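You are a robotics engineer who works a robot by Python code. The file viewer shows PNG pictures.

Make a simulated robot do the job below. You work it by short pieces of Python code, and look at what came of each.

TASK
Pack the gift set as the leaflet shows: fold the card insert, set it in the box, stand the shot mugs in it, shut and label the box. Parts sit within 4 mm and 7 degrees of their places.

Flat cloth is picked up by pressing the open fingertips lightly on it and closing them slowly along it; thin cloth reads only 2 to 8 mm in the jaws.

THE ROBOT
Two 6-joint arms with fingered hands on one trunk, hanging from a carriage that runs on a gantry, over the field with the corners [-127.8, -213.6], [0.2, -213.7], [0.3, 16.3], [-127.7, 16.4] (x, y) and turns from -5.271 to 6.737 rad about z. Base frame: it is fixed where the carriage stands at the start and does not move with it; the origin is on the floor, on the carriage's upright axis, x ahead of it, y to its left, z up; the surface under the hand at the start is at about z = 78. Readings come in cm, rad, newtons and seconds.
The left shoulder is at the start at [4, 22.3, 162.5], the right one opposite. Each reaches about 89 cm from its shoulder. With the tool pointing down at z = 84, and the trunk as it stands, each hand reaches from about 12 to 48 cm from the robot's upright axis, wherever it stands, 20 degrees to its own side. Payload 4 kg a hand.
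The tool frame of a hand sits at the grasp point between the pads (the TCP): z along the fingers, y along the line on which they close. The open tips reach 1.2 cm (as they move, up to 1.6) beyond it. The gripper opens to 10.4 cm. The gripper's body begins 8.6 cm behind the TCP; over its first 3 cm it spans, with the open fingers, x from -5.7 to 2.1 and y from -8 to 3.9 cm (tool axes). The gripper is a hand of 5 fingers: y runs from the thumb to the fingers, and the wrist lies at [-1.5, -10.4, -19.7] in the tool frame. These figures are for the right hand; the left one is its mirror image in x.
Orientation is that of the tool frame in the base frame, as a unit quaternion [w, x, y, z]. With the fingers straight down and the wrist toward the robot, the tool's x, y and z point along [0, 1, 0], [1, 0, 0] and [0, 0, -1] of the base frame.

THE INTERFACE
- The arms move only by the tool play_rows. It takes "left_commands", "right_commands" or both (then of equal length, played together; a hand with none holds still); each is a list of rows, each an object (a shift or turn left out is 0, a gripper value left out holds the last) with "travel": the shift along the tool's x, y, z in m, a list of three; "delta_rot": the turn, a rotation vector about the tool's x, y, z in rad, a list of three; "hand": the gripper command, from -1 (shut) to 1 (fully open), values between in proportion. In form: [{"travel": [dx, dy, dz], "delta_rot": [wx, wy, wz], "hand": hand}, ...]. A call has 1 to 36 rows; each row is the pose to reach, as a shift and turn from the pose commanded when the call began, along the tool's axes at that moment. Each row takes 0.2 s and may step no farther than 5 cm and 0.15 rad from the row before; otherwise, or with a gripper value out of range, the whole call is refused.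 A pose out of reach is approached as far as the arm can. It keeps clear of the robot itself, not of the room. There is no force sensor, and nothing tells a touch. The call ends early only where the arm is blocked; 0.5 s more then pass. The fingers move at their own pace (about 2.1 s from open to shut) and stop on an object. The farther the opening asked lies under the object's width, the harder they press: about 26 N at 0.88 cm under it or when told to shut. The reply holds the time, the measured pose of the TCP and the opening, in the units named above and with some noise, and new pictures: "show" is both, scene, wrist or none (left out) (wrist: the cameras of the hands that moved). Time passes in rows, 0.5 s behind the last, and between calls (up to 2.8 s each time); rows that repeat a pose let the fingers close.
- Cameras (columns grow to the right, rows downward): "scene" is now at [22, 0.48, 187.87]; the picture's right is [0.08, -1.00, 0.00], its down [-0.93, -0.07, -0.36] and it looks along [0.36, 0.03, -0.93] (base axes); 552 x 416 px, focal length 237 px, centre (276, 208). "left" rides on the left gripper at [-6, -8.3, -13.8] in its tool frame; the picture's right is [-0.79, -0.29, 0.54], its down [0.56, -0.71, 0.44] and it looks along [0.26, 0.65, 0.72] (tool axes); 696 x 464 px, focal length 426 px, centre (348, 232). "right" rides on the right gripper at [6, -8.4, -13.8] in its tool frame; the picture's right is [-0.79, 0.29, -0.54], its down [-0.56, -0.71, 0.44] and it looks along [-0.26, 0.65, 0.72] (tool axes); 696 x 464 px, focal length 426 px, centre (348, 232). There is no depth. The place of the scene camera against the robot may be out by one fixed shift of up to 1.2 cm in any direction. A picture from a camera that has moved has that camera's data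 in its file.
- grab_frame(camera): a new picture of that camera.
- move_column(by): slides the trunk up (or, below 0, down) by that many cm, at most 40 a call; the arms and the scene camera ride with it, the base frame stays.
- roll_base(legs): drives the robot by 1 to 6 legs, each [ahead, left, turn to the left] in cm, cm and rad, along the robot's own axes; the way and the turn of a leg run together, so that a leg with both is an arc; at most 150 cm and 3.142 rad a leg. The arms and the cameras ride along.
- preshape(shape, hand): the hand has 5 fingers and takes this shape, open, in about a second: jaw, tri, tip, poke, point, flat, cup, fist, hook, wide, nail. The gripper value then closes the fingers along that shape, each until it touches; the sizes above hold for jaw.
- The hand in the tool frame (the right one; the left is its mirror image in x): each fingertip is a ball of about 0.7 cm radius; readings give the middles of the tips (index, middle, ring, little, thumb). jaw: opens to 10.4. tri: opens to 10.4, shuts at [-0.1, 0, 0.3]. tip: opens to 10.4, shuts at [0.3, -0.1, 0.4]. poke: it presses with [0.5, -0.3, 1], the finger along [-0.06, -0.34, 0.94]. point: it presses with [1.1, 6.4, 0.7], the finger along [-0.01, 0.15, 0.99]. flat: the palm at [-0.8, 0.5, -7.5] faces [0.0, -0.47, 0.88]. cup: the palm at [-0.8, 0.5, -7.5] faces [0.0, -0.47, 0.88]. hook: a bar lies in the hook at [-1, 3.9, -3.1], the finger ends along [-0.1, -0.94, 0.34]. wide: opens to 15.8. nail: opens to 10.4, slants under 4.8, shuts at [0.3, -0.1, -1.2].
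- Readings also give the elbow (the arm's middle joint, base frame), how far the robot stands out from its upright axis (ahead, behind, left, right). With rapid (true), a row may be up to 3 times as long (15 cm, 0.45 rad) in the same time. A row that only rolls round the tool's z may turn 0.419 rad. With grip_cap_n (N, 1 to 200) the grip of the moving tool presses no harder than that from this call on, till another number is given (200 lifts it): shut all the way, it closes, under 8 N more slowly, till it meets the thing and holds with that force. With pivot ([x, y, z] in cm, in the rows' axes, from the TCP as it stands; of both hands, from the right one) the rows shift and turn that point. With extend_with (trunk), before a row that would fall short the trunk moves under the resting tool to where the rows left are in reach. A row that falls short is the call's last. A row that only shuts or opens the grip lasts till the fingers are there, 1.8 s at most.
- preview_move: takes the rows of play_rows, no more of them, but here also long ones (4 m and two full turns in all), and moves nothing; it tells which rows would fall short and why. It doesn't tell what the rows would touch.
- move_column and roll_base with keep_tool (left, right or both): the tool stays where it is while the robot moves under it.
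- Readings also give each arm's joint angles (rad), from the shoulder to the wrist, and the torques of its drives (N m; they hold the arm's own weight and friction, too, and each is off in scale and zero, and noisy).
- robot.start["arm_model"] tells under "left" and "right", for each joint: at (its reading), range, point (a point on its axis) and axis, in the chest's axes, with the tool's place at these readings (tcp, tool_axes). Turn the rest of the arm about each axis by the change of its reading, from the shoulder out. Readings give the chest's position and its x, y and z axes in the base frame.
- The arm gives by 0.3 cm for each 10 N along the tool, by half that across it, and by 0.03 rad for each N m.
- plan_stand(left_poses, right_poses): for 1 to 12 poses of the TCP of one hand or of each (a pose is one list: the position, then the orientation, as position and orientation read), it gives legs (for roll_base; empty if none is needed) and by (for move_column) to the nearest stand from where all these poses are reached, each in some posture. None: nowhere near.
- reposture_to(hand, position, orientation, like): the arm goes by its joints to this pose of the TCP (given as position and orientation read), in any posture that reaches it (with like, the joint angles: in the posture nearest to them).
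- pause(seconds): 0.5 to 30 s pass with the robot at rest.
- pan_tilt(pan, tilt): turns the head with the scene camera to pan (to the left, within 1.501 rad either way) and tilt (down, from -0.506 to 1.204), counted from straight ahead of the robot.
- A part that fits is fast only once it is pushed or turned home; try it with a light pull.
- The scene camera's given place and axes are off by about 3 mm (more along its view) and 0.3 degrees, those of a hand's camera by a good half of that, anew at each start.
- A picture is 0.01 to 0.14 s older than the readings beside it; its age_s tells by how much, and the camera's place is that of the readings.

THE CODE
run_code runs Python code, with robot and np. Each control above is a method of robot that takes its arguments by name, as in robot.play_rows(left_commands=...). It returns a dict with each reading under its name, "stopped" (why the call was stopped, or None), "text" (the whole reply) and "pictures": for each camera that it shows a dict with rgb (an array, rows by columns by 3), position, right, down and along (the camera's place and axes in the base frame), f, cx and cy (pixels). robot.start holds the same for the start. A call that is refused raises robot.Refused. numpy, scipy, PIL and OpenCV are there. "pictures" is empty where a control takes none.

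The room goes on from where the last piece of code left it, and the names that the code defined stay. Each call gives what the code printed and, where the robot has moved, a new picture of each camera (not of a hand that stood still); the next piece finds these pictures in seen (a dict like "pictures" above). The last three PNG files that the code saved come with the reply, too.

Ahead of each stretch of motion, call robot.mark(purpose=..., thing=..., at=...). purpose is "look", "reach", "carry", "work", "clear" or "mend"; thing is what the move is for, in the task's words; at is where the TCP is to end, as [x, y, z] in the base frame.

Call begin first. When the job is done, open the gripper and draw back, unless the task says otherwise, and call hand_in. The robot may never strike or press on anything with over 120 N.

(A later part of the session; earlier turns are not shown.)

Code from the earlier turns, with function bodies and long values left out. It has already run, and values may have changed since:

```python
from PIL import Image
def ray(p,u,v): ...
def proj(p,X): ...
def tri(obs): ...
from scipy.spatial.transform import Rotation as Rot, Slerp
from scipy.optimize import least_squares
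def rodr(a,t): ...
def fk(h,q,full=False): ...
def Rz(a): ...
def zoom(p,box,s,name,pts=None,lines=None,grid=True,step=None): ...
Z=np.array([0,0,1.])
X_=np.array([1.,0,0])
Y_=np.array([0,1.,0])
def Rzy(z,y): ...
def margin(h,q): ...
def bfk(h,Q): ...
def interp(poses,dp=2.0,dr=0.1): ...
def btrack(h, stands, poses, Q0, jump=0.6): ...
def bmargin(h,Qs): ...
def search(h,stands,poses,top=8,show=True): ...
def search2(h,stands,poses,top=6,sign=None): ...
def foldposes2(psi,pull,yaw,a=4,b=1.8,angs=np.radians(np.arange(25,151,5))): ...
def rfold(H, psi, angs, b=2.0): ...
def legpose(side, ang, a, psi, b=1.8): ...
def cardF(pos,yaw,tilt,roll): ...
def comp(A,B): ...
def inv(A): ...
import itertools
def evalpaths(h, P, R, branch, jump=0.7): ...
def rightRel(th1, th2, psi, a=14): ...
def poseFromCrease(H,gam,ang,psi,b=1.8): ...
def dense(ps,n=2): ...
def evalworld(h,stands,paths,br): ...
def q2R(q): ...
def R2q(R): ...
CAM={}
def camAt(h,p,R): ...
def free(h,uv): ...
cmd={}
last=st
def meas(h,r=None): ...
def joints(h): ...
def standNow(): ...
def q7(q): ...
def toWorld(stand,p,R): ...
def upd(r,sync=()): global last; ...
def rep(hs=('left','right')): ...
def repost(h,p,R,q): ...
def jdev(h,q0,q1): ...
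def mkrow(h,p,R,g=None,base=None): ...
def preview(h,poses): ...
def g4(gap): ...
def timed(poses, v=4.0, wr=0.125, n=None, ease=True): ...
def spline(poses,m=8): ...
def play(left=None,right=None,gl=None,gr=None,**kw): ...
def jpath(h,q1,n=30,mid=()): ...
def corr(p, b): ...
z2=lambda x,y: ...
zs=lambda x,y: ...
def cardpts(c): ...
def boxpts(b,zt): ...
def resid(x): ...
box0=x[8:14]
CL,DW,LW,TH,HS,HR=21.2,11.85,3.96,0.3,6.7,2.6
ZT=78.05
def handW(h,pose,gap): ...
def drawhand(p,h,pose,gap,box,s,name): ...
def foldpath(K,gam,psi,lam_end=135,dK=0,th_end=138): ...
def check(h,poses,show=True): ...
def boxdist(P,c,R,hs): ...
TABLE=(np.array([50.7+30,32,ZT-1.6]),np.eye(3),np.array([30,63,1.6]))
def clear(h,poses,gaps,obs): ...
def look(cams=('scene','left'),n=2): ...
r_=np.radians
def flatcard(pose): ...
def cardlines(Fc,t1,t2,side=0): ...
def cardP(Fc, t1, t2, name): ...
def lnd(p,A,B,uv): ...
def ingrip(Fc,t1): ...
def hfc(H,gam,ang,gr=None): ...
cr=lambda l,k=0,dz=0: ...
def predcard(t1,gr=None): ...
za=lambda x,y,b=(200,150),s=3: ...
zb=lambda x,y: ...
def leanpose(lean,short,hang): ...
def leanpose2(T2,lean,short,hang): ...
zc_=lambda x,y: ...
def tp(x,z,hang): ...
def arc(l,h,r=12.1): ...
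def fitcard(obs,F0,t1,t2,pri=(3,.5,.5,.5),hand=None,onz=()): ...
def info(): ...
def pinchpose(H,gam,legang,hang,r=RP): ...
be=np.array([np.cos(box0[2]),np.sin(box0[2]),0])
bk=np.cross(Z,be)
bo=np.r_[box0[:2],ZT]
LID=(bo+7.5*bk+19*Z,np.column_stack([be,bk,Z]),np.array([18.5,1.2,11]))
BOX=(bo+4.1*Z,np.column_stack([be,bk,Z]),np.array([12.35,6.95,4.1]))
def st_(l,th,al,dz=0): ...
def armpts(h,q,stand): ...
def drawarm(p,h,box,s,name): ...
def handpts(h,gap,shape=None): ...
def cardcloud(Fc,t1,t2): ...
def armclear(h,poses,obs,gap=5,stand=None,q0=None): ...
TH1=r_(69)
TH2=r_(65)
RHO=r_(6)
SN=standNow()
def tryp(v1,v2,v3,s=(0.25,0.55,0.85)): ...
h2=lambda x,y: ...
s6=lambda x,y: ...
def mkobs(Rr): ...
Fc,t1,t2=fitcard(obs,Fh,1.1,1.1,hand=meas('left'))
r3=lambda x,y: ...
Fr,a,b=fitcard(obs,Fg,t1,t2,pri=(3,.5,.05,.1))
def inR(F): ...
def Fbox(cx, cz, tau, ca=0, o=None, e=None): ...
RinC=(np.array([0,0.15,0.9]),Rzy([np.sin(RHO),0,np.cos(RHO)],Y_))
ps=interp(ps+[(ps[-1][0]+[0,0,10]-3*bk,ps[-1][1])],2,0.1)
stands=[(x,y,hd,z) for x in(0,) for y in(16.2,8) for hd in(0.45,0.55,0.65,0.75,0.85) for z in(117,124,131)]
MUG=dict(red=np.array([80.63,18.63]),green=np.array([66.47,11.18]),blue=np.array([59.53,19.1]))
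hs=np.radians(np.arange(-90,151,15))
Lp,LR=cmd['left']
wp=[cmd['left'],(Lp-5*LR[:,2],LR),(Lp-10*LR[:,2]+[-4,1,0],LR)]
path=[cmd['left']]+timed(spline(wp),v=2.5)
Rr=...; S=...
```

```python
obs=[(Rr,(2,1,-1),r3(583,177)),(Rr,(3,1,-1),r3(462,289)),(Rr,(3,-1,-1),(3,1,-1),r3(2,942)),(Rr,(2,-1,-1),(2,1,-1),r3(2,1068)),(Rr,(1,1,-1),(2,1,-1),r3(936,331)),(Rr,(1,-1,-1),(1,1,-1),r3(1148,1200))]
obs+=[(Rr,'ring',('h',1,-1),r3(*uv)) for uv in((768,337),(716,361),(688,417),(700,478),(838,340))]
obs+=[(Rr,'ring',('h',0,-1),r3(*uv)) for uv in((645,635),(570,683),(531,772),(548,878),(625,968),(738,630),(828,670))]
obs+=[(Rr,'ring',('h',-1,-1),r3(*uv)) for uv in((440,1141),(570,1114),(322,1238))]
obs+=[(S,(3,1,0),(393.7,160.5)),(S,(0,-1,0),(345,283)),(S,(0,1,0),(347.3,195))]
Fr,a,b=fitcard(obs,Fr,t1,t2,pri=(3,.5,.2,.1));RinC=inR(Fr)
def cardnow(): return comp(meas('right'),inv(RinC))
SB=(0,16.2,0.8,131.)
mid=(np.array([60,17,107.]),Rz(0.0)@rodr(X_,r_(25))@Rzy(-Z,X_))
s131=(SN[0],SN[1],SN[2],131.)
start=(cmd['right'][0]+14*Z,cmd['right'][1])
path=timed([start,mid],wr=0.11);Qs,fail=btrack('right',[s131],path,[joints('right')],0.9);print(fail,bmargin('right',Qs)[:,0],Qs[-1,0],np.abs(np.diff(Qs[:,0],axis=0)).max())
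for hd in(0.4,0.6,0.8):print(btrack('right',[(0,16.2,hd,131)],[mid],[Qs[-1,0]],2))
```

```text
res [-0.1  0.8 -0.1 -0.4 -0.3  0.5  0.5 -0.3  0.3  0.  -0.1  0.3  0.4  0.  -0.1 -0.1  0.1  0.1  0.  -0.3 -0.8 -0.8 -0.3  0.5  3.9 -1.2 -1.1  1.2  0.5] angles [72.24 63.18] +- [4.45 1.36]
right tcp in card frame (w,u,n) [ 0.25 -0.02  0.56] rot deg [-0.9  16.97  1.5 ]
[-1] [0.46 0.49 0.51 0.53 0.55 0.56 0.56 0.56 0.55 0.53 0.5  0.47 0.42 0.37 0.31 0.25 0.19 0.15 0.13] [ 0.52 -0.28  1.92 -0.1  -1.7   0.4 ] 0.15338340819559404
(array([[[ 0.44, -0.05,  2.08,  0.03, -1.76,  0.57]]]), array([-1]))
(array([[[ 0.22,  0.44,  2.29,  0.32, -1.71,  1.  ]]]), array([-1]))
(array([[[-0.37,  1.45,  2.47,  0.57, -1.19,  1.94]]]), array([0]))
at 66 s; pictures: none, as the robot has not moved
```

```python
for hd in(0.26,0.4,0.6,0.8):print(btrack('right',[(0,16.2,hd,131)],[start],[joints('right')],3))
qS=btrack('right',[SB],[start],[joints('right')],3)[0][0,0]
above=comp(Fbox(-4.5,19,24),RinC);print(above[0])
for via in([58,22,113],[60,24,112],[57,26,112]):
    sl=Slerp([0,1],Rot.from_matrix([start[1],above[1]]))
    path=timed(spline([start,(np.array(via,float),sl(0.55).as_matrix()),above]),wr=0.11)
    Qs,fail=btrack('right',[SB],path,[qS],0.9);print(fail,np.round(bmargin('right',Qs)[:,0],2),Qs[-1,0],np.abs(np.diff(Qs[:,0],axis=0)).max())
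    print(np.round([min(boxdist(cardcloud(comp(p,inv(RinC)),TH1,TH2),*o).min() for o in(LID,BOX)) for p in path],1))
Lw=toWorld(SB,*fk('left',joints('left')));print(Lw[0])
```

```text
(array([[[ 0.31,  0.05,  1.61,  2.1 , -1.02,  0.42]]]), array([-1]))
(array([[[ 0.22,  0.26,  1.71,  2.32, -0.87,  0.32]]]), array([-1]))
(array([[[ 0.04,  0.61,  1.76,  2.86, -0.73, -0.06]]]), array([0]))
(array([[[-0.23,  1.02,  1.58,  2.86, -0.99, -0.53]]]), array([0]))
[64.79 31.38 96.64]
[0] [0. 0. 0. 0. 0. 0. 0. 0. 0. 0. 0. 0. 0. 0. 0. 0. 0. 0.] [-1.15  2.57  2.    2.86  1.04  0.96] 0.8877485580302382
[ 8.7  9.6 10.7 11.8 13.  14.1 15.1 16.2 15.3 14.3 13.  11.2  9.3  7.7  6.1  4.5  3.   2.4]
[0] [0. 0. 0. 0. 0. 0. 0. 0. 0. 0. 0. 0. 0. 0. 0. 0. 0. 0.] [-1.15  2.57  2.    2.86  1.04  0.96] 0.6949233584089555
[ 8.5  8.8  9.3 10.  10.9 11.7 12.7 13.6 12.8 11.6 10.2  8.6  7.   5.9  4.9  3.7  2.8  2.4]
[0] [0.   0.   0.   0.   0.   0.   0.   0.   0.   0.   0.09 0.   0.   0.   0.   0.   0.   0.  ] [-1.15  2.57  2.    2.86  1.04  0.96] 1.511566935048788
[ 8.4  8.6  9.   9.6 10.4 11.2 12.1 13.  12.3 11.1  9.7  8.   6.5  5.5  4.5  3.5  2.7  2.4]
[ 21.09  53.85 110.65]
at 66 s; pictures: none, as the robot has not moved
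```

```python
res=[]
for x,y,z,hdg,rl in itertools.product((62,66,70),(12,16,20),(100,105),(-0.39,-0.1),(20,35)):
    ps=(np.array([x,y,z],float),Rz(hdg)@rodr(X_,r_(rl))@Rzy(-Z,X_))
    sts=[(0,16.2,hd,131) for hd in(0.26,0.53,0.8)]
    m,Q=evalworld('right',sts,[[ps]]*3,np.array([[.4,0,1.8,-.1,-1.5,.8]]))
    res.append((m.min(),x,y,z,hdg,rl,m,Q[0,0],Q[2,0]))
res.sort(key=lambda r:-r[0])
for r in res[:10]:print(r)
```

```text
(np.float64(0.24996518796328038), 70, 20, 100, -0.1, 35, array([0.25, 0.65, 0.51]), array([ 0.58, -0.15,  1.49,  0.08, -1.24,  0.6 ]), array([-0.17,  0.96,  2.01,  0.4 , -0.97,  1.61]))
(np.float64(0.24366947448078446), 70, 16, 100, -0.1, 20, array([0.24, 0.53, 0.48]), array([ 0.63, -0.16,  1.46, -0.12, -1.37,  0.5 ]), array([-0.14,  1.03,  2.04,  0.45, -1.22,  1.49]))
(np.float64(0.24302496339529972), 70, 12, 100, -0.39, 20, array([0.24, 0.47, 0.43]), array([ 0.59, -0.16,  1.5 , -0.31, -1.38,  0.75]), array([-0.25,  1.13,  2.08,  0.37, -1.33,  1.86]))
(np.float64(0.24230226087294257), 70, 20, 105, -0.1, 35, array([0.24, 0.59, 0.43]), array([ 0.64, -0.16,  1.55,  0.06, -1.37,  0.62]), array([-0.25,  1.24,  2.08,  0.48, -0.93,  1.85]))
(np.float64(0.22236200878511708), 70, 16, 100, -0.39, 35, array([0.22, 0.63, 0.44]), array([ 0.51, -0.18,  1.56, -0.18, -1.22,  0.86]), array([-0.27,  1.  ,  2.07,  0.2 , -1.13,  1.98]))
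(np.float64(0.1972348509475147), 66, 20, 100, -0.1, 35, array([0.2 , 0.58, 0.38]), array([ 0.48, -0.2 ,  1.66,  0.03, -1.31,  0.59]), array([-0.31,  1.02,  2.13,  0.3 , -0.97,  1.79]))
(np.float64(0.1909086788390049), 66, 16, 100, -0.1, 20, array([0.19, 0.46, 0.34]), array([ 0.53, -0.21,  1.63, -0.16, -1.44,  0.48]), array([-0.34,  1.19,  2.17,  0.41, -1.16,  1.74]))
(np.float64(0.16369692230950206), 66, 16, 100, -0.39, 35, array([0.16, 0.53, 0.32]), array([ 0.41, -0.24,  1.72, -0.22, -1.27,  0.82]), array([-0.41,  1.07,  2.19,  0.12, -1.15,  2.15]))
(np.float64(0.16113113193964687), 70, 20, 100, -0.1, 20, array([0.16, 0.52, 0.53]), array([ 0.66, -0.24,  1.38, -0.2 , -1.33,  0.53]), array([ 0.09,  0.73,  1.98,  0.32, -1.41,  1.25]))
(np.float64(0.1579963982082828), 70, 16, 100, -0.39, 20, array([0.16, 0.49, 0.47]), array([ 0.62, -0.24,  1.42, -0.4 , -1.34,  0.78]), array([ 0.03,  0.75,  2.02,  0.19, -1.54,  1.52]))
at 66 s; pictures: none, as the robot has not moved
```

```python
mid=(np.array([68,19,101.]),Rz(-0.15)@rodr(X_,r_(35))@Rzy(-Z,X_))
robot.mark(purpose='carry',thing='card insert',at=mid[0].tolist())
upd(robot.move_column(by=14),('left','right'))
sl=Slerp([0,1],Rot.from_matrix([cmd['right'][1],mid[1]]))
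path=timed(spline([cmd['right'],(np.array([62,20,111.]),sl(0.55).as_matrix()),mid]),wr=0.11)
print(np.round([min(boxdist(cardcloud(comp(p,inv(RinC)),TH1,TH2),*o).min() for o in(LID,BOX)) for p in path],1))
if check('right',path):
    play(right=path);rep(['right']);print(last['right_fingertips'])
    upd(robot.roll_base(legs=[[0,0,0.54]],keep_tool='right'),('left','right'));rep()
    upd(robot.pan_tilt(pan=-0.55,tilt=1.0))
    S,Rr=look(('scene','right'),3)
```

```text
[ 8.6  9.1  9.9 10.9 12.  13.1 14.2 14.7 13.6 12.5 11.5 10.7 10.1 10.  10.  10.  10.  10.1]
right rows 18 fail -1 margin 0.23 maxstep 0.14 qend [ 0.53 -0.17  1.6   0.02 -1.29  0.64]
t 72.6 stand [ -0.2   16.31   0.26 131.15]
right [ 67.8   18.99 100.84] z [ 0.09  0.57 -0.82] y [ 0.99 -0.14  0.  ] gap 8.57 q [ 0.52 -0.18  1.61  0.02 -1.29  0.64] err [-0.2  -0.01 -0.16] [0.001, -0.003, 0.005]
[[0.98, 5.01, 0.55], [-1.07, 4.41, 0.3], [-2.71, -0.42, -6.54], [-4.32, -0.67, -7.0], [-0.06, -4.69, 0.35]]
t 78.2 stand [ -0.2   16.31   0.8  131.15]
left [ 20.9   53.82 110.7 ] z [ 0.95 -0.32  0.01] y [-0.13 -0.35  0.93] gap 3.93 q [-0.01  0.46  1.9   2.6  -1.15 -1.98] err [0. 0. 0.] [0.0, 0.0, 0.0]
right [ 67.83  18.96 100.89] z [ 0.08  0.56 -0.82] y [ 0.99 -0.15 -0.  ] gap 8.57 q [-0.29  1.07  2.1   0.33 -0.98  1.83] err [0. 0. 0.] [0.0, 0.0, 0.0]
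at 80 s; pictures: scene, right, left
```

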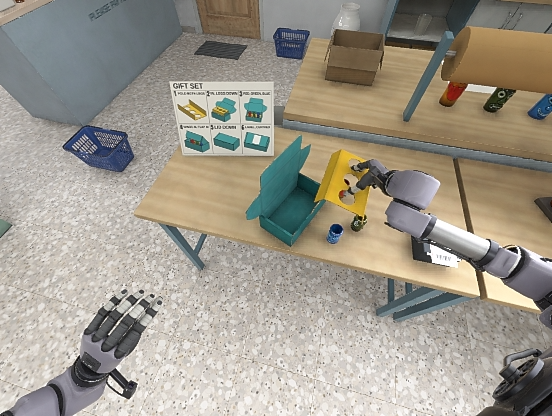

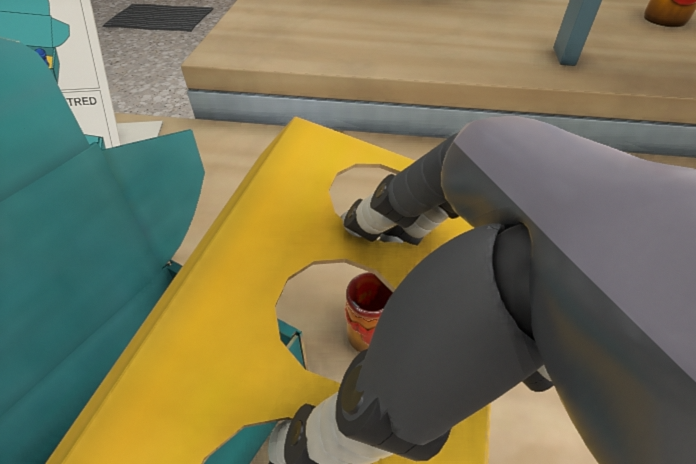

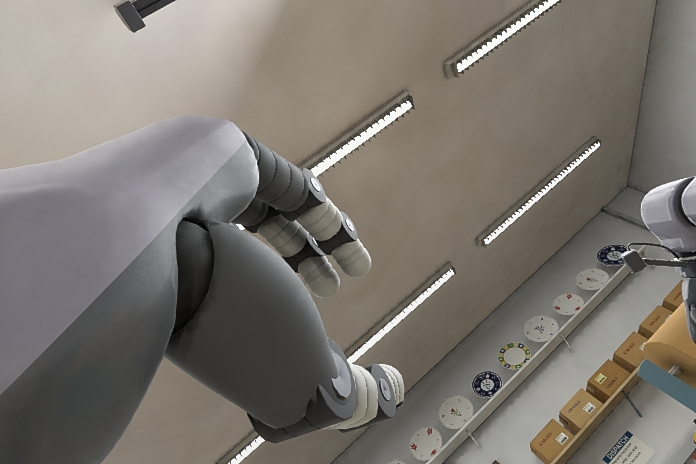

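```python
SN=standNow();rs=np.random.RandomState(0);N=120000
Q=np.column_stack([rs.uniform(-.3,1,N),rs.uniform(-.3,.6,N),rs.uniform(.6,2.2,N),rs.uniform(-.5,2.6,N),rs.uniform(-1.8,-.5,N),rs.uniform(-2.7,0.5,N)])
p,R,_,_=bfk('left',Q);p=p@Rz(SN[2]).T+[SN[0],SN[1],SN[3]];R=Rz(SN[2])@R
c=p+R@CAM['left']['pos'];d=c-(bo+6*Z);a=d@be;k=d@bk
sel=np.where((a<-20)&(a>-36)&(np.abs(k+1.5)<3.5)&(d[:,2]>16)&(d[:,2]<34))[0];print(len(sel))
tp_=np.array([bo+sa*12.3*be+sk*7*bk+8.1*Z for sa in(-1,1) for sk in(-1,1)]+[bo-10*be+7*bk+16*Z,bo-10*be-7*bk+14*Z,bo+10*be+7*bk+16*Z]);res=[]
for i in sel:
    cm=camAt('left',p[i],R[i])
    if ((tp_-cm['position'])@cm['along']).min()<5:continue
    f=min(free('left',x) for x in proj(cm,tp_))
    if f>0:
        P,r=handW('left',(p[i],R[i]),3);cl=min((boxdist(P,*o)-r).min() for o in(LID,BOX,TABLE))
        if cl>4:res.append((np.linalg.norm(d[i])+2*np.abs(Q[i]-joints('left')).sum()-0.1*min(f,20),f,cl,i))
res.sort()
for r in res[:10]:i=r[3];print(np.round(r[:3],1),'cam',np.round([a[i],k[i],d[i,2]],1),'tcp',p[i],Q[i])
```

```text
24
at 80 s; pictures: none, as the robot has not moved
```

```python
import inspect
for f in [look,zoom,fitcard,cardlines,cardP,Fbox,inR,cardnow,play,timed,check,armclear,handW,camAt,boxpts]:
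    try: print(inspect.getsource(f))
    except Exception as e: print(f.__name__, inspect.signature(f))
print(RinC, TH1, TH2, MUG, box0)
P=look(['scene','right','left'],3)
print(P.keys())
from PIL import Image
for k in P: Image.fromarray(np.clip(P[k]['rgb'],0,255).astype(np.uint8)).save(f'/tmp/{k}.png')
```

```text
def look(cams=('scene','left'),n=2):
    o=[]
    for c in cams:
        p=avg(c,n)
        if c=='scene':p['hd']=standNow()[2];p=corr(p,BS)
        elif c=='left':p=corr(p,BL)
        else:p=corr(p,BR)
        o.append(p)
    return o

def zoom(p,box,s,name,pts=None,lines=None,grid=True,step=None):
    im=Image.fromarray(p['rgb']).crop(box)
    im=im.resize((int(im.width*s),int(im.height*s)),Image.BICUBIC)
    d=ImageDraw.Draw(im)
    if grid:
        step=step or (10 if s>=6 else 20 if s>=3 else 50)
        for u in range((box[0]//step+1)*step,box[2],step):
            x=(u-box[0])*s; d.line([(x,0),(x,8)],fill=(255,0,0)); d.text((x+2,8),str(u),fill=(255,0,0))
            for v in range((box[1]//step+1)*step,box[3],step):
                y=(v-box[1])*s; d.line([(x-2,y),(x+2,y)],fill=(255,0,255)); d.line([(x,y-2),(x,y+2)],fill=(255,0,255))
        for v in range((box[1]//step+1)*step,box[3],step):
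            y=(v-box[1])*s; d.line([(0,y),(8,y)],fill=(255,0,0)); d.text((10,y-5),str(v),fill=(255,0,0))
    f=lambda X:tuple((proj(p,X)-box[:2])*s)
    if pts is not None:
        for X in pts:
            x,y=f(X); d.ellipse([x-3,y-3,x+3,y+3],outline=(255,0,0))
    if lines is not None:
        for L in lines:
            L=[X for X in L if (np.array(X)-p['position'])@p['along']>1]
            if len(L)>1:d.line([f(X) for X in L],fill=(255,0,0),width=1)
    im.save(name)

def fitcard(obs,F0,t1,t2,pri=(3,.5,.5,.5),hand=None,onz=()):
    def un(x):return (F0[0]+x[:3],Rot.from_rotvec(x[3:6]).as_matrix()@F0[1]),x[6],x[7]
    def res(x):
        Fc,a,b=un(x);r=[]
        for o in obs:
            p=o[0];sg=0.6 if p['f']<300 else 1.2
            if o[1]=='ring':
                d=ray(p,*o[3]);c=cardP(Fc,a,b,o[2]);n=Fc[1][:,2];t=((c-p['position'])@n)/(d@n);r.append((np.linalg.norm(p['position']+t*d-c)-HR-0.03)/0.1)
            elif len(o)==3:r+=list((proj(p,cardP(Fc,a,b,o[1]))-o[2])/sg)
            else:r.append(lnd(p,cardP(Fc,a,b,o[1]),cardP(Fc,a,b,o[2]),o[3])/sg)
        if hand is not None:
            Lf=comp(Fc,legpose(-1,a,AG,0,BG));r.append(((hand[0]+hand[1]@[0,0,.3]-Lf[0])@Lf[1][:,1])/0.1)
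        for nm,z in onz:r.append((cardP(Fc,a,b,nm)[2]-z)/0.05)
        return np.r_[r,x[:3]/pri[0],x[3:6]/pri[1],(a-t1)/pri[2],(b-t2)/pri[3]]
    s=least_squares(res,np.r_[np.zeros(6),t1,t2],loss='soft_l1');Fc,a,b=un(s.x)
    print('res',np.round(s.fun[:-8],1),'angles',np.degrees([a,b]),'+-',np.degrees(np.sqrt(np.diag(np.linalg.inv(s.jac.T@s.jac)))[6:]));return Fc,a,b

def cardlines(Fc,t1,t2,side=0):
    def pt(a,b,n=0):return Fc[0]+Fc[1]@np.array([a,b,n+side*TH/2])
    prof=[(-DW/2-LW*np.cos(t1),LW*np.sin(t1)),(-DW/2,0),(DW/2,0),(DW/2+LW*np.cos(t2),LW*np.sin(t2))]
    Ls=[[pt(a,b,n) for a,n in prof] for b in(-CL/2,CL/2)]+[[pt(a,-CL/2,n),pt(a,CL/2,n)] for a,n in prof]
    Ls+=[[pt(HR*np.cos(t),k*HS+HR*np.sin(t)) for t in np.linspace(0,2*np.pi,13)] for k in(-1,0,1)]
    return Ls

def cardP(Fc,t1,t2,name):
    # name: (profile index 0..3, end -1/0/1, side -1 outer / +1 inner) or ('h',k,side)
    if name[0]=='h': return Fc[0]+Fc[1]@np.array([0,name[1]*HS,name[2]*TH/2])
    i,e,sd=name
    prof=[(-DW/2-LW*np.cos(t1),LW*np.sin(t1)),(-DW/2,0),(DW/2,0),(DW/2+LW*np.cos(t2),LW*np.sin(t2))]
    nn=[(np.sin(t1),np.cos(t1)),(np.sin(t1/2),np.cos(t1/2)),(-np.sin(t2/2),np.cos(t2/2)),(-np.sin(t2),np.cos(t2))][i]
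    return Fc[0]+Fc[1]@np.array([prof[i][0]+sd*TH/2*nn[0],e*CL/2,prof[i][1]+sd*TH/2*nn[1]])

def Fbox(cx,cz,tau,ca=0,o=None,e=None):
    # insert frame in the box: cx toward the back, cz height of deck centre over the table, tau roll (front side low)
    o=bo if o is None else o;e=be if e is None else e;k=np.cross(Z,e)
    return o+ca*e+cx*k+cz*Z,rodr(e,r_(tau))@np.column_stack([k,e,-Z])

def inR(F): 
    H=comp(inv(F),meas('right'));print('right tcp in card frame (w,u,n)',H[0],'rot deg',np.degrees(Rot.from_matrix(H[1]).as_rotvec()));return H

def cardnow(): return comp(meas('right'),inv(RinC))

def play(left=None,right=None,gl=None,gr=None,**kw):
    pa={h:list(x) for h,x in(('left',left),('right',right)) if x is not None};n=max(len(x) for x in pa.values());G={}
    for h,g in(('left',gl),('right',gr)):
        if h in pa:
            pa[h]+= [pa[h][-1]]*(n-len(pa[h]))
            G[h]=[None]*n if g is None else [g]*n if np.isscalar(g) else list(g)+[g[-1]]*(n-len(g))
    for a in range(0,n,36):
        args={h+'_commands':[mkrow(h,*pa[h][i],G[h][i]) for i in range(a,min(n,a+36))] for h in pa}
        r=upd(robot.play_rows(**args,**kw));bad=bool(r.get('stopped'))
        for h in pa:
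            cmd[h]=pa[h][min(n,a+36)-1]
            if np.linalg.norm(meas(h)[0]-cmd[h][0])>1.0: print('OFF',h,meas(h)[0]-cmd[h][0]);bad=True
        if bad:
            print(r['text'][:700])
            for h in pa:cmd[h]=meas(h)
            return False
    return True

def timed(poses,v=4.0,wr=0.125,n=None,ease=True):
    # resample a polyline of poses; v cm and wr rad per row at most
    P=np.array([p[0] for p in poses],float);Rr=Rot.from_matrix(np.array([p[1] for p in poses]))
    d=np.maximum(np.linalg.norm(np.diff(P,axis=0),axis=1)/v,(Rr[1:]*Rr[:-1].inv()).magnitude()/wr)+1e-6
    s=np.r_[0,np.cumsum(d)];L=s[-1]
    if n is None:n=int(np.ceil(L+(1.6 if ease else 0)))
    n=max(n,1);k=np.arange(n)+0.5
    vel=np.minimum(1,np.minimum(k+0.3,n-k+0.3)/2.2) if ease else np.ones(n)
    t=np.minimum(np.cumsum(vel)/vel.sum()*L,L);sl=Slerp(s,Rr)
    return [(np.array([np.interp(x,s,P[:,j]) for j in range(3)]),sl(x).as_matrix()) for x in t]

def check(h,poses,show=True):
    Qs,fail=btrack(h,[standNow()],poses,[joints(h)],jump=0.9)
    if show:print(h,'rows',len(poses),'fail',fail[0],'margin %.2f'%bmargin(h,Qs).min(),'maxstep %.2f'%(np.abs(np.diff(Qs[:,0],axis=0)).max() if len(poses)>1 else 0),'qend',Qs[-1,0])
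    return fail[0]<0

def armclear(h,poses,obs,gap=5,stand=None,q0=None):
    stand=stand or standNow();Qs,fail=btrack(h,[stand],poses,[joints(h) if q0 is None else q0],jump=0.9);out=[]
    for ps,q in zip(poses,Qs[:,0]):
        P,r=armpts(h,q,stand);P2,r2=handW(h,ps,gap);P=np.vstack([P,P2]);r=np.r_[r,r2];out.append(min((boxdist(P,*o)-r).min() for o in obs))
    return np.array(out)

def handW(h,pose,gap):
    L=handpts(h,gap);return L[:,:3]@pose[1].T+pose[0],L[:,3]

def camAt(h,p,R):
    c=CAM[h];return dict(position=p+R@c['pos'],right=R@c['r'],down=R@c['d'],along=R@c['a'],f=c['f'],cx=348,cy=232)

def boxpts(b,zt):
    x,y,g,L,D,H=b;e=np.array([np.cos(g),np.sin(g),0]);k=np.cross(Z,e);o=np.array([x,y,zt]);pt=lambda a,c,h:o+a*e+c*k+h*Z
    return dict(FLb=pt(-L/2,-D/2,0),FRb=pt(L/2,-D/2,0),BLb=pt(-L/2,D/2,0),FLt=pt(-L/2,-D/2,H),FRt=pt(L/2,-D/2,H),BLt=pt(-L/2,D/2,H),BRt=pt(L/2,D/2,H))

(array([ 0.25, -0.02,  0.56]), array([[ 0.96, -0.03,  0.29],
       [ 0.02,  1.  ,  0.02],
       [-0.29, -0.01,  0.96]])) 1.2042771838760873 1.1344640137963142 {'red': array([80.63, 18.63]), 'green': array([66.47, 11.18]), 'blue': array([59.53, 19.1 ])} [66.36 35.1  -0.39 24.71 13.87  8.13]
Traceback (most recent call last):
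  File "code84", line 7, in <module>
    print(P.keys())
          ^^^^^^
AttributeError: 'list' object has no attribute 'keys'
at 80 s; pictures: none, as the robot has not moved
```

```python
S,Rr,Ll=P
Fc=cardnow()
def boxlines(b,zt=ZT):
    x,y,g,L,D,H=b;e=np.array([np.cos(g),np.sin(g),0]);k=np.cross(Z,e);o=np.array([x,y,zt]);pt=lambda a,c,h:o+a*e+c*k+h*Z
    Ls=[[pt(a*L/2,c*D/2,h) for a,c in((-1,-1),(1,-1),(1,1),(-1,1),(-1,-1))] for h in(0,H)]
    Ls+=[[pt(a*L/2,c*D/2,0),pt(a*L/2,c*D/2,H)] for a in(-1,1) for c in(-1,1)]
    return Ls
zoom(S,(100,40,460,310),3.5,'/tmp/a.png',lines=cardlines(Fc,TH1,TH2)+boxlines(box0))
zoom(Rr,(0,0,696,464),1.7,'/tmp/b.png',lines=cardlines(Fc,TH1,TH2,-1)+boxlines(box0))
zoom(Ll,(0,0,696,464),1.7,'/tmp/c.png',lines=cardlines(Fc,TH1,TH2,-1)+boxlines(box0))
print(TABLE,LID,BOX)
```

```text
(array([80.7 , 32.  , 76.45]), array([[1., 0., 0.],
       [0., 1., 0.],
       [0., 0., 1.]]), array([30. , 63. ,  1.6])) (array([69.23, 42.03, 97.05]), array([[ 0.92,  0.38,  0.  ],
       [-0.38,  0.92,  0.  ],
       [ 0.  , -0.  ,  1.  ]]), array([18.5,  1.2, 11. ])) (array([66.36, 35.1 , 82.15]), array([[ 0.92,  0.38,  0.  ],
       [-0.38,  0.92,  0.  ],
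       [ 0.  , -0.  ,  1.  ]]), array([12.35,  6.95,  4.1 ]))
at 80 s; pictures: a.png, b.png, c.png
```

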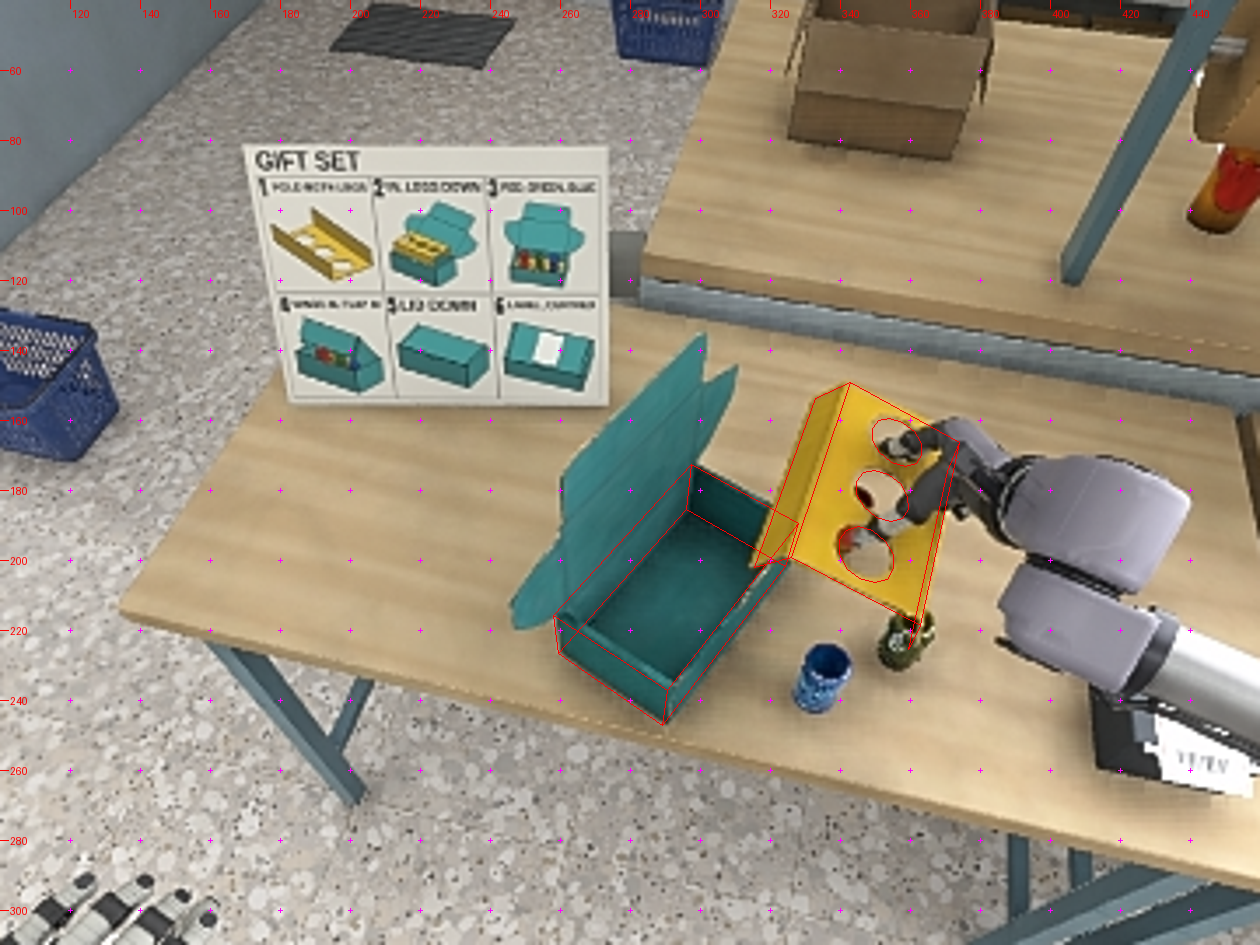

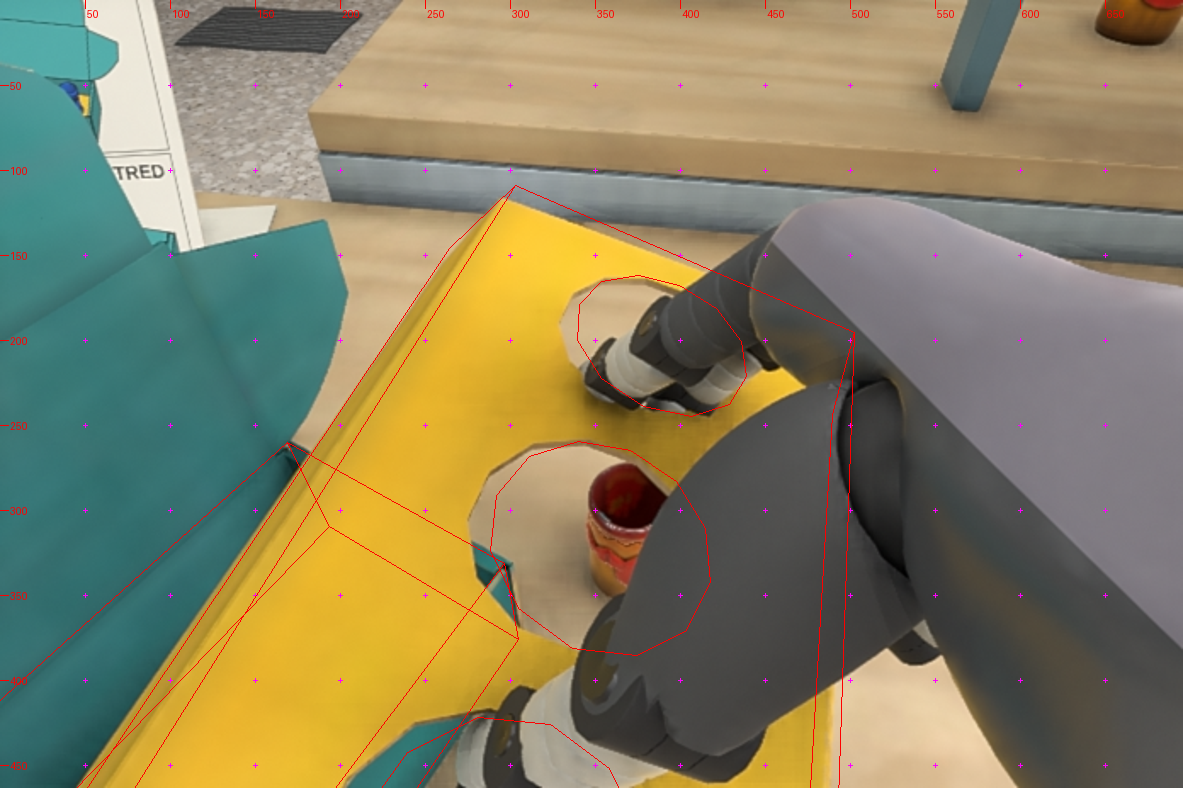

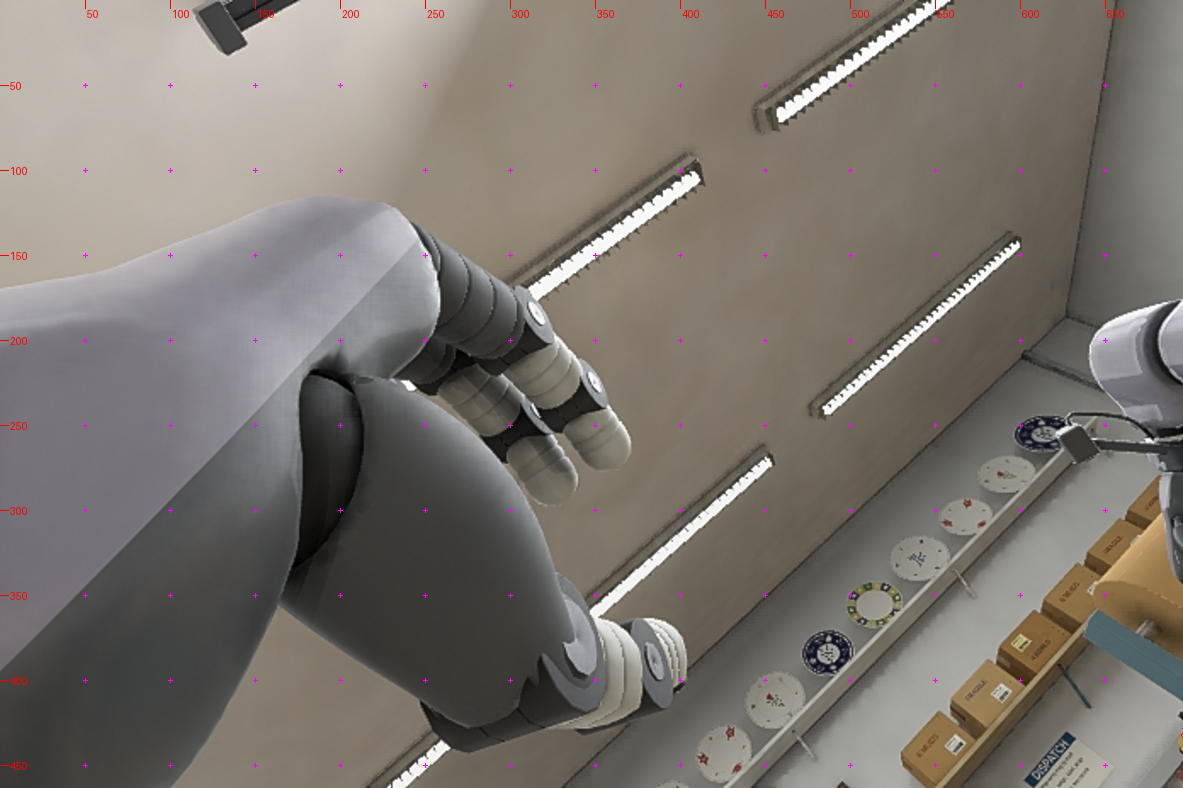

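```python
zoom(S,(236,125,376,255),9,'/tmp/a.png')
zoom(Rr,(150,90,520,340),3.6,'/tmp/b.png')
zoom(Rr,(0,230,520,464),2.6,'/tmp/c.png')
```

```text
at 80 s; pictures: a.png, b.png, c.png
```

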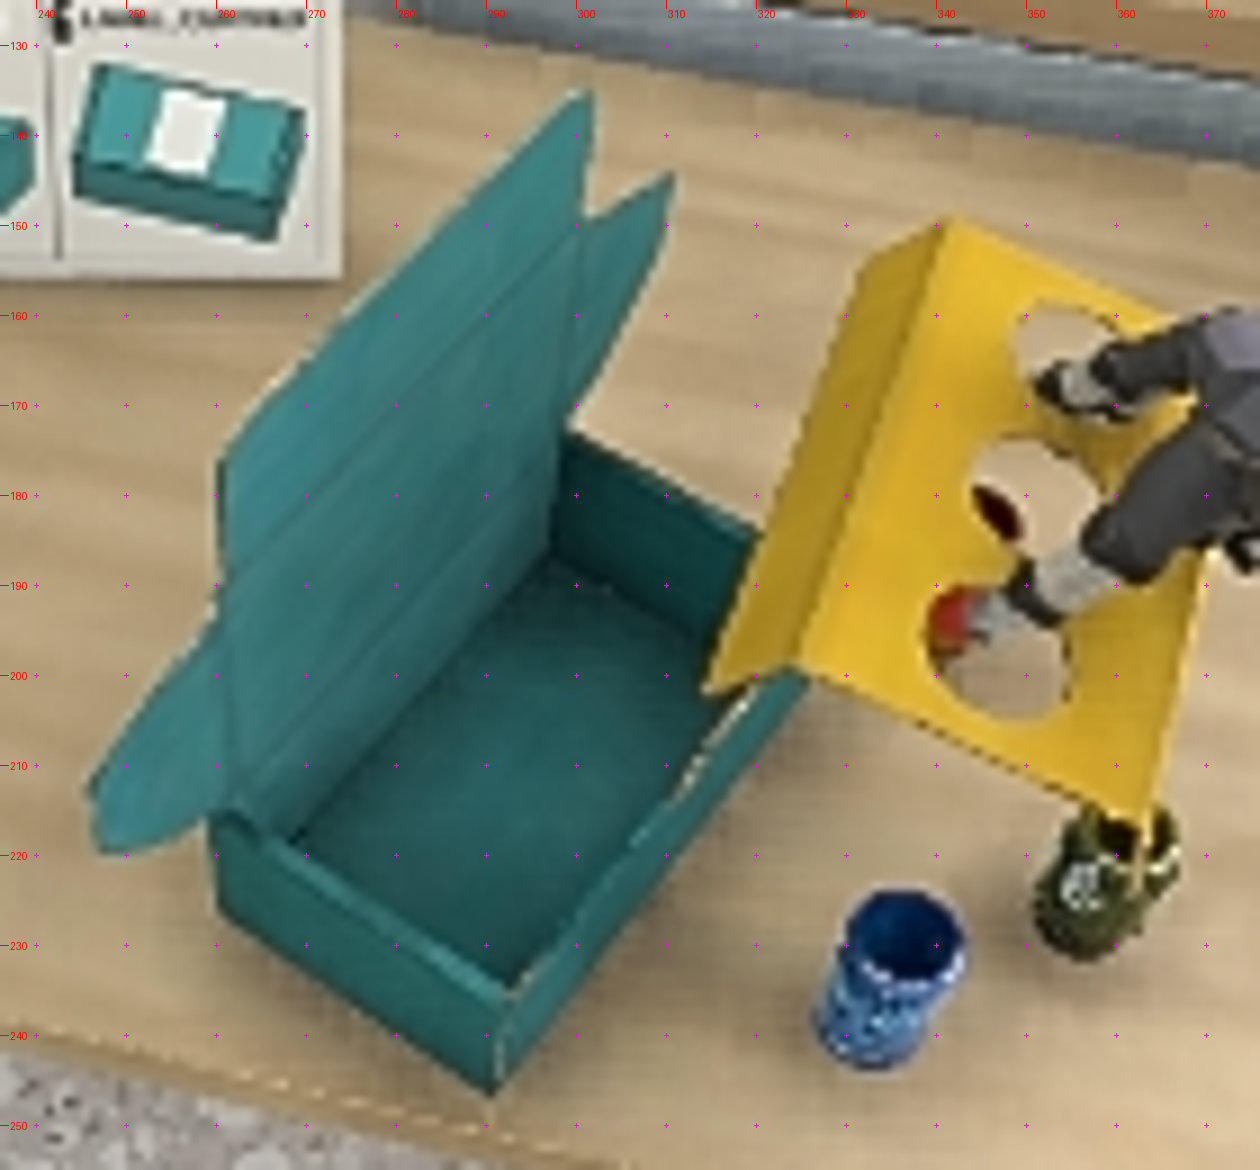

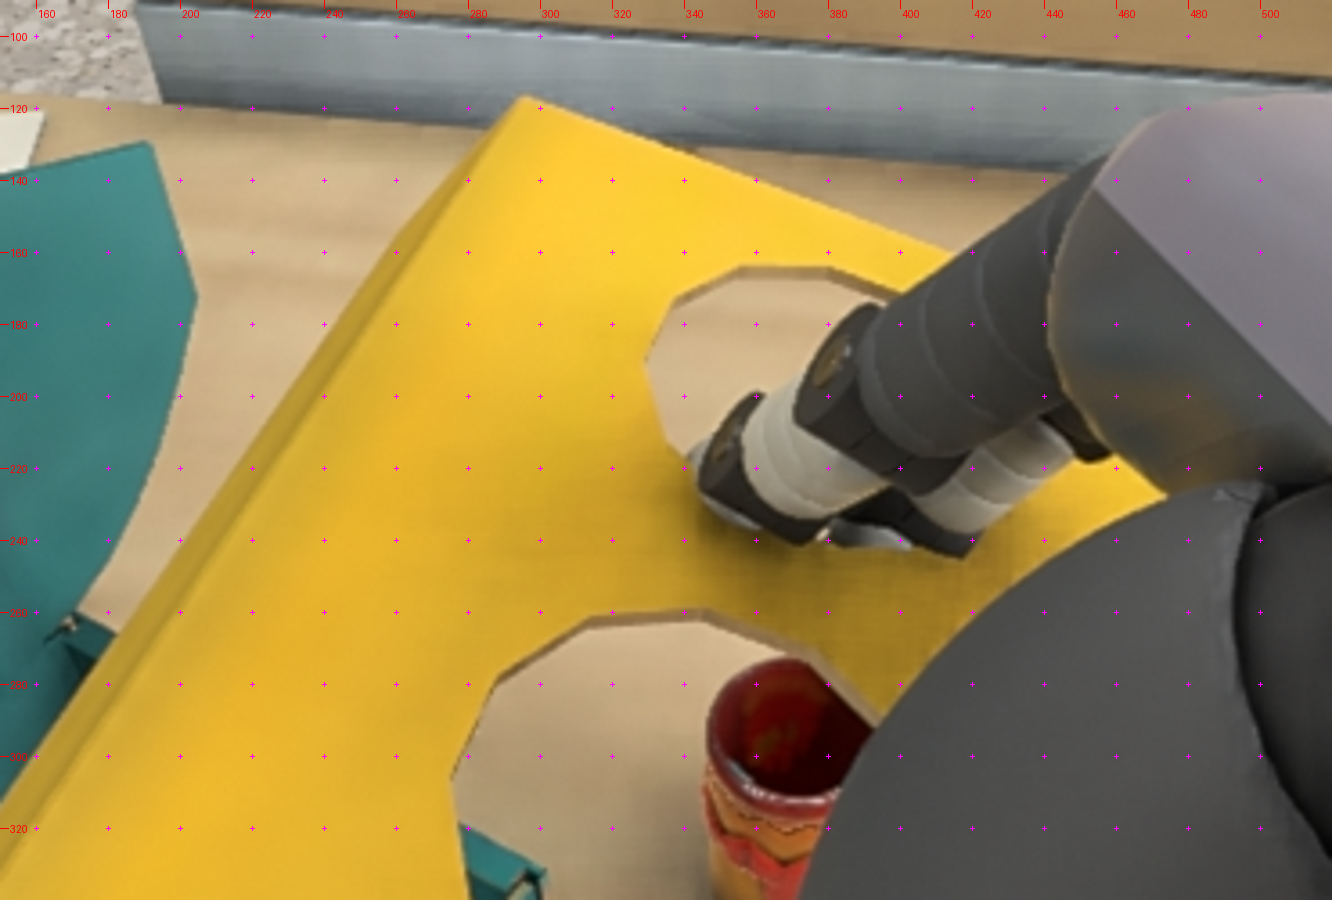

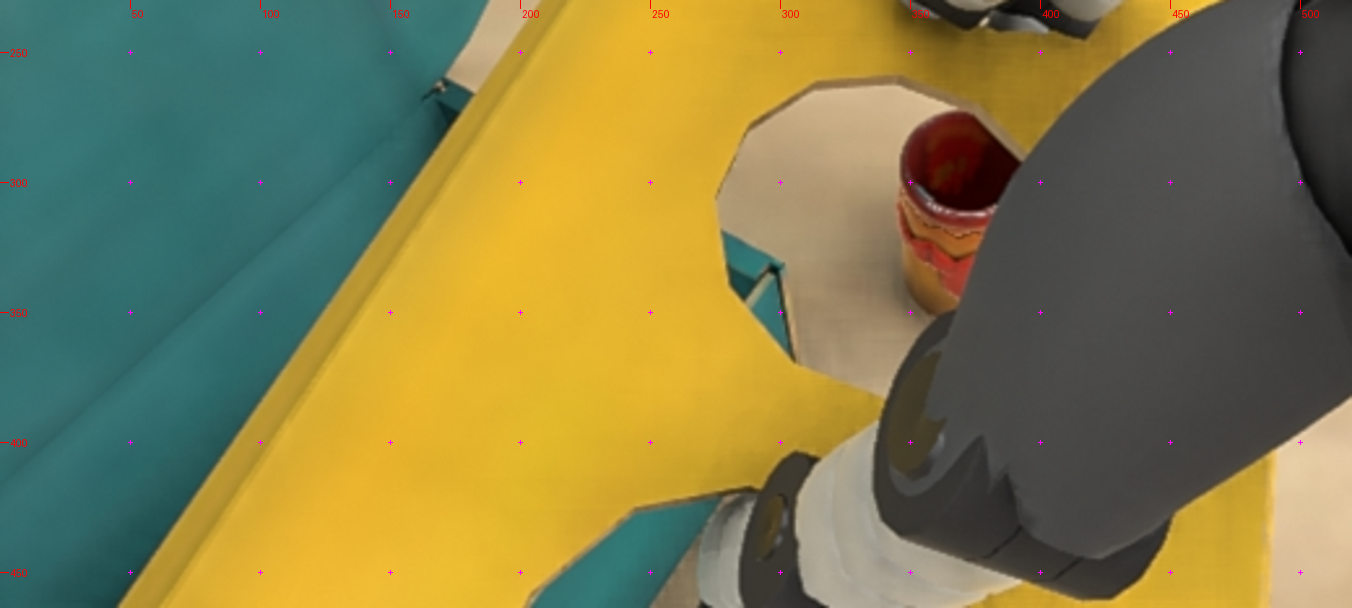

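```python
o=np.array([-2,-2.5])
A=lambda u,v:np.array([u,v],float)+o
obs=[(Rr,(2,1,-1),A(296,116.5)),(Rr,(3,1,-1),A(258,159)),(Rr,(2,1,-1),(1,1,-1),A(414,160.5)),
(Rr,(3,1,-1),(3,-1,-1),A(182,266)),(Rr,(3,1,-1),(3,-1,-1),A(45,463)),(Rr,(1,1,-1),(1,-1,-1),A(490,405)),(Rr,(1,1,-1),(1,-1,-1),A(489,463))]
for k,pts in((1,[(328.5,190),(337,173),(356,163.5),(380,163.5)]),(0,[(287.5,278.5),(313,261),(346,259),(275,306.5),(280,340),(306,370)]),(-1,[(244,425),(288,416.5),(202,461)])):
    obs+=[(Rr,'ring',('h',k,-1),A(*p)) for p in pts]
obs+=[(S,(2,1,-1),(341.5,149)),(S,(3,1,-1),(331.5,155)),(S,(3,-1,-1),(314,201.8)),(S,(2,-1,-1),(324.5,198.5)),(S,(1,-1,-1),(363,217)),(S,(0,-1,-1),(362.3,224))]
Fn,a1,a2=fitcard(obs,cardnow(),TH1,TH2)
H=inR(Fn)
zoom(Rr,(0,0,696,464),1.7,'/tmp/b.png',lines=cardlines(Fn,a1,a2,-1))
# box
ob=[(S,'FLb',(290.6,246.8)),(S,'FLt',(292,236.2)),(S,'BLt',(259,215.5)),(S,'BLb',(260.3,226)),(Rr,'FRt',A(301.5,331.5)),(Rr,'BRt',A(171,259.8))]
def rb(x):
    b=np.r_[x,box0[3:]];B=boxpts(b,ZT);return np.concatenate([(proj(p,B[n])-np.array(uv))/(0.6 if p is S else 1.5) for p,n,uv in ob])
s=least_squares(rb,box0[:3]);print(s.x,box0[:3],np.round(s.fun,1))
d=s.x[:2]-box0[:2];print('shift along be, bk',d@be[:2],d@bk[:2])
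```

```text
res [-2.2 -0.4  0.9 -2.2 -0.4  0.3 -0.1  1.1  0.1 -0.  -0.   0.4  0.9 -0.2  0.1 -0.2 -0.   0.3  0.3 -0.1 -0.2 -0.1 -1.4  0.6 -0.7 -0.8 -0.5  0.5 -0.7 -0.4 -0.4
 -0.3 -0.1  1.6] angles [61.06 65.49] +- [2.61 1.46]
right tcp in card frame (w,u,n) [-0.24 -0.    0.59] rot deg [-1.8  20.69  1.18]
[66.64 34.93 -0.38] [66.36 35.1  -0.39] [-0.3 -0.2 -0.6  1.  -0.1  0.1 -0.1  0.9 -0.4 -1.2  1.1  0.6]
shift along be, bk 0.328237674855736 -0.0478057273759158
at 80 s; pictures: b.png
```

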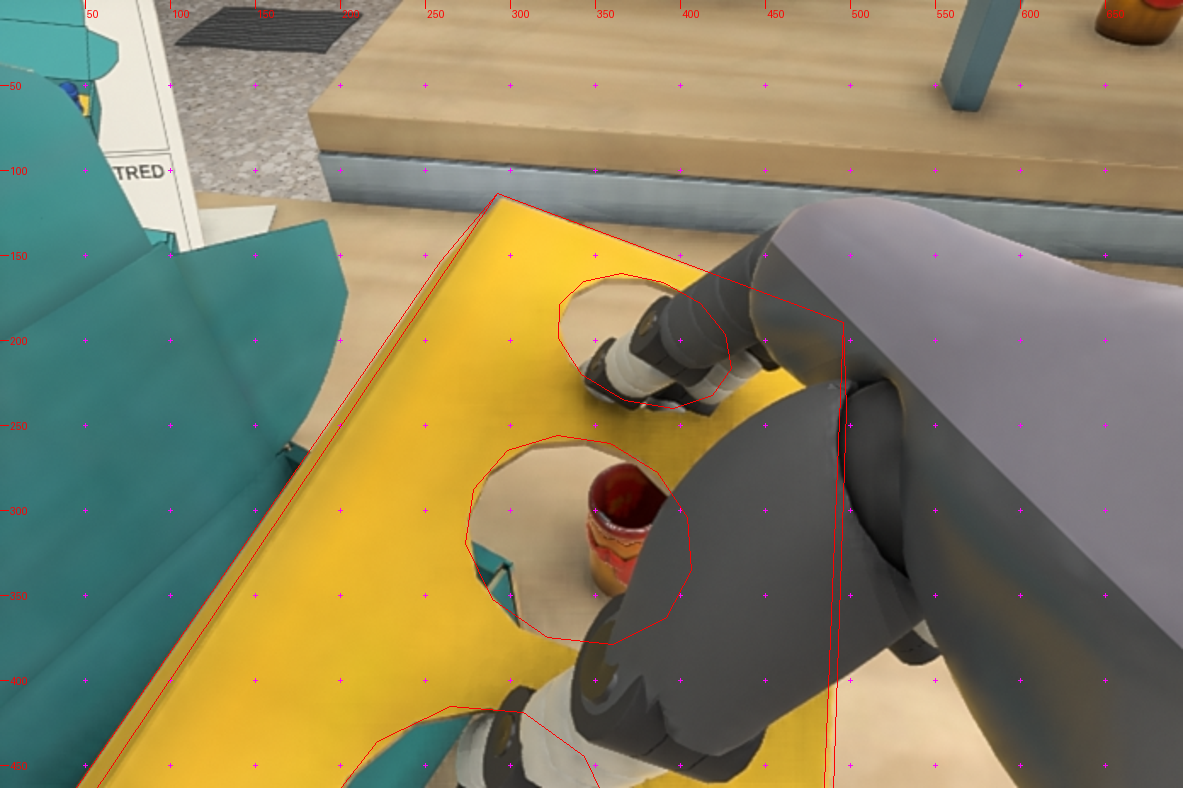

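```python
RinC=H;TH1,TH2=a1,a2
box1=np.r_[s.x,box0[3:]];print(np.round(box1,3).tolist())
def setbox(b):
    global bo,be,bk,boxb
    boxb=np.array(b);bo=np.array([b[0],b[1],ZT]);be=np.array([np.cos(b[2]),np.sin(b[2]),0]);bk=np.cross(Z,be)
setbox(box1)
def toB(X):return (np.array(X)-bo)@np.column_stack([be,bk,Z])
def frB(a,k,z):return bo+a*be+k*bk+z*Z
X=tri([(S,310.7,144.2),(Rr,*A(191,129.5))]) if 'obs' in inspect.getsource(tri) or True else None
print(X)
```

```text
[66.644, 34.932, -0.384, 24.71, 13.867, 8.127]
(array([85.59, 33.82, 96.92]), [array([-0.1,  0.2]), array([ 0.3, -1. ])])
at 80 s; pictures: none, as the robot has not moved
```

```python
Xb=toB(X[0]);print(Xb)
HK,HZ=6.8,8.13
al0=np.arctan2(Xb[2]-HZ,-(Xb[1]-HK));print('lid angle',np.degrees(al0))
def lidF(al):
    u=-np.cos(al)*bk+np.sin(al)*Z;m=-np.sin(al)*bk-np.cos(al)*Z   # along lid, inner normal
    return frB(0,HK,HZ),u,m
def onlid(p,uv,al):
    o_,u,m=lidF(al);d=ray(p,*uv);t=((o_-p['position'])@m)/(d@m);Xx=p['position']+t*d-o_;return np.round([Xx@be,Xx@u],2)
for uv in[(191,129.5),(204.5,172),(199,200),(191,227),(180,248),(170,260),(102,148)]:print('R',uv,onlid(Rr,A(*uv),al0))
for uv in[(301.5,135),(301,149),(245.8,212.5),(247,219.5),(252,219),(258,216.5),(260,193.5),(260.2,176),(265,169)]:print('S',uv,onlid(S,uv,al0))
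def prof2(cx,cz,tau):
    F=Fbox(cx,cz,tau);return np.array([toB(cardP(F,TH1,TH2,(i,0,-1)))[1:] for i in range(4)])
for w in[(-2.2,18,33),(-2.0,15.4,33),(-1.9,13.8,31),(-1.4,12,23),(-.8,10.4,13),(0,8.6,0),(.4,6.6,-7),(.3,5.0,-6),(0,4.2,0)]:
    print(w,np.round(prof2(*w),1).tolist())
zoom(Rr,(0,0,260,330),3.5,'/tmp/a.png')
```

```text
[17.98  6.06 18.87]
lid angle 86.07738076670032
R (191, 129.5) [17.93 10.7 ]
R (204.5, 172) [18.11  6.24]
R (199, 200) [16.75  4.  ]
R (191, 227) [15.12  1.96]
R (180, 248) [13.39  0.79]
R (170, 260) [12.09  0.48]
R (102, 148) [11.   13.42]
S (301.5, 135) [ 8.9  21.68]
S (301, 149) [10.6  14.29]
S (245.8, 212.5) [-18.67  11.2 ]
S (247, 219.5) [-18.49   6.42]
S (252, 219) [-16.17   3.27]
S (258, 216.5) [-13.03   0.43]
S (260, 193.5) [-11.86  13.38]
S (260.2, 176) [-11.73  21.78]
S (265, 169) [-9.62 22.74]
(-2.2, 18, 33) [[-7.0, 10.8], [-7.3, 14.8], [2.8, 21.4], [6.2, 19.2]]
(-2.0, 15.4, 33) [[-6.8, 8.2], [-7.1, 12.2], [3.0, 18.8], [6.4, 16.6]]
(-1.9, 13.8, 31) [[-7.0, 6.8], [-7.1, 10.8], [3.2, 17.0], [6.5, 14.7]]
(-1.4, 12, 23) [[-7.4, 5.8], [-7.0, 9.8], [4.1, 14.5], [7.1, 11.8]]
(-0.8, 10.4, 13) [[-7.8, 5.3], [-6.7, 9.2], [5.0, 11.9], [7.5, 8.7]]
(0, 8.6, 0) [[-8.0, 5.2], [-6.0, 8.7], [6.0, 8.7], [7.7, 5.1]]
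(0.4, 6.6, -7) [[-7.9, 4.2], [-5.5, 7.5], [6.4, 6.0], [7.6, 2.1]]
(0.3, 5.0, -6) [[-8.0, 2.5], [-5.7, 5.8], [6.3, 4.5], [7.6, 0.7]]
(0, 4.2, 0) [[-8.0, 0.8], [-6.0, 4.3], [6.0, 4.3], [7.7, 0.7]]
at 80 s; pictures: a.png
```

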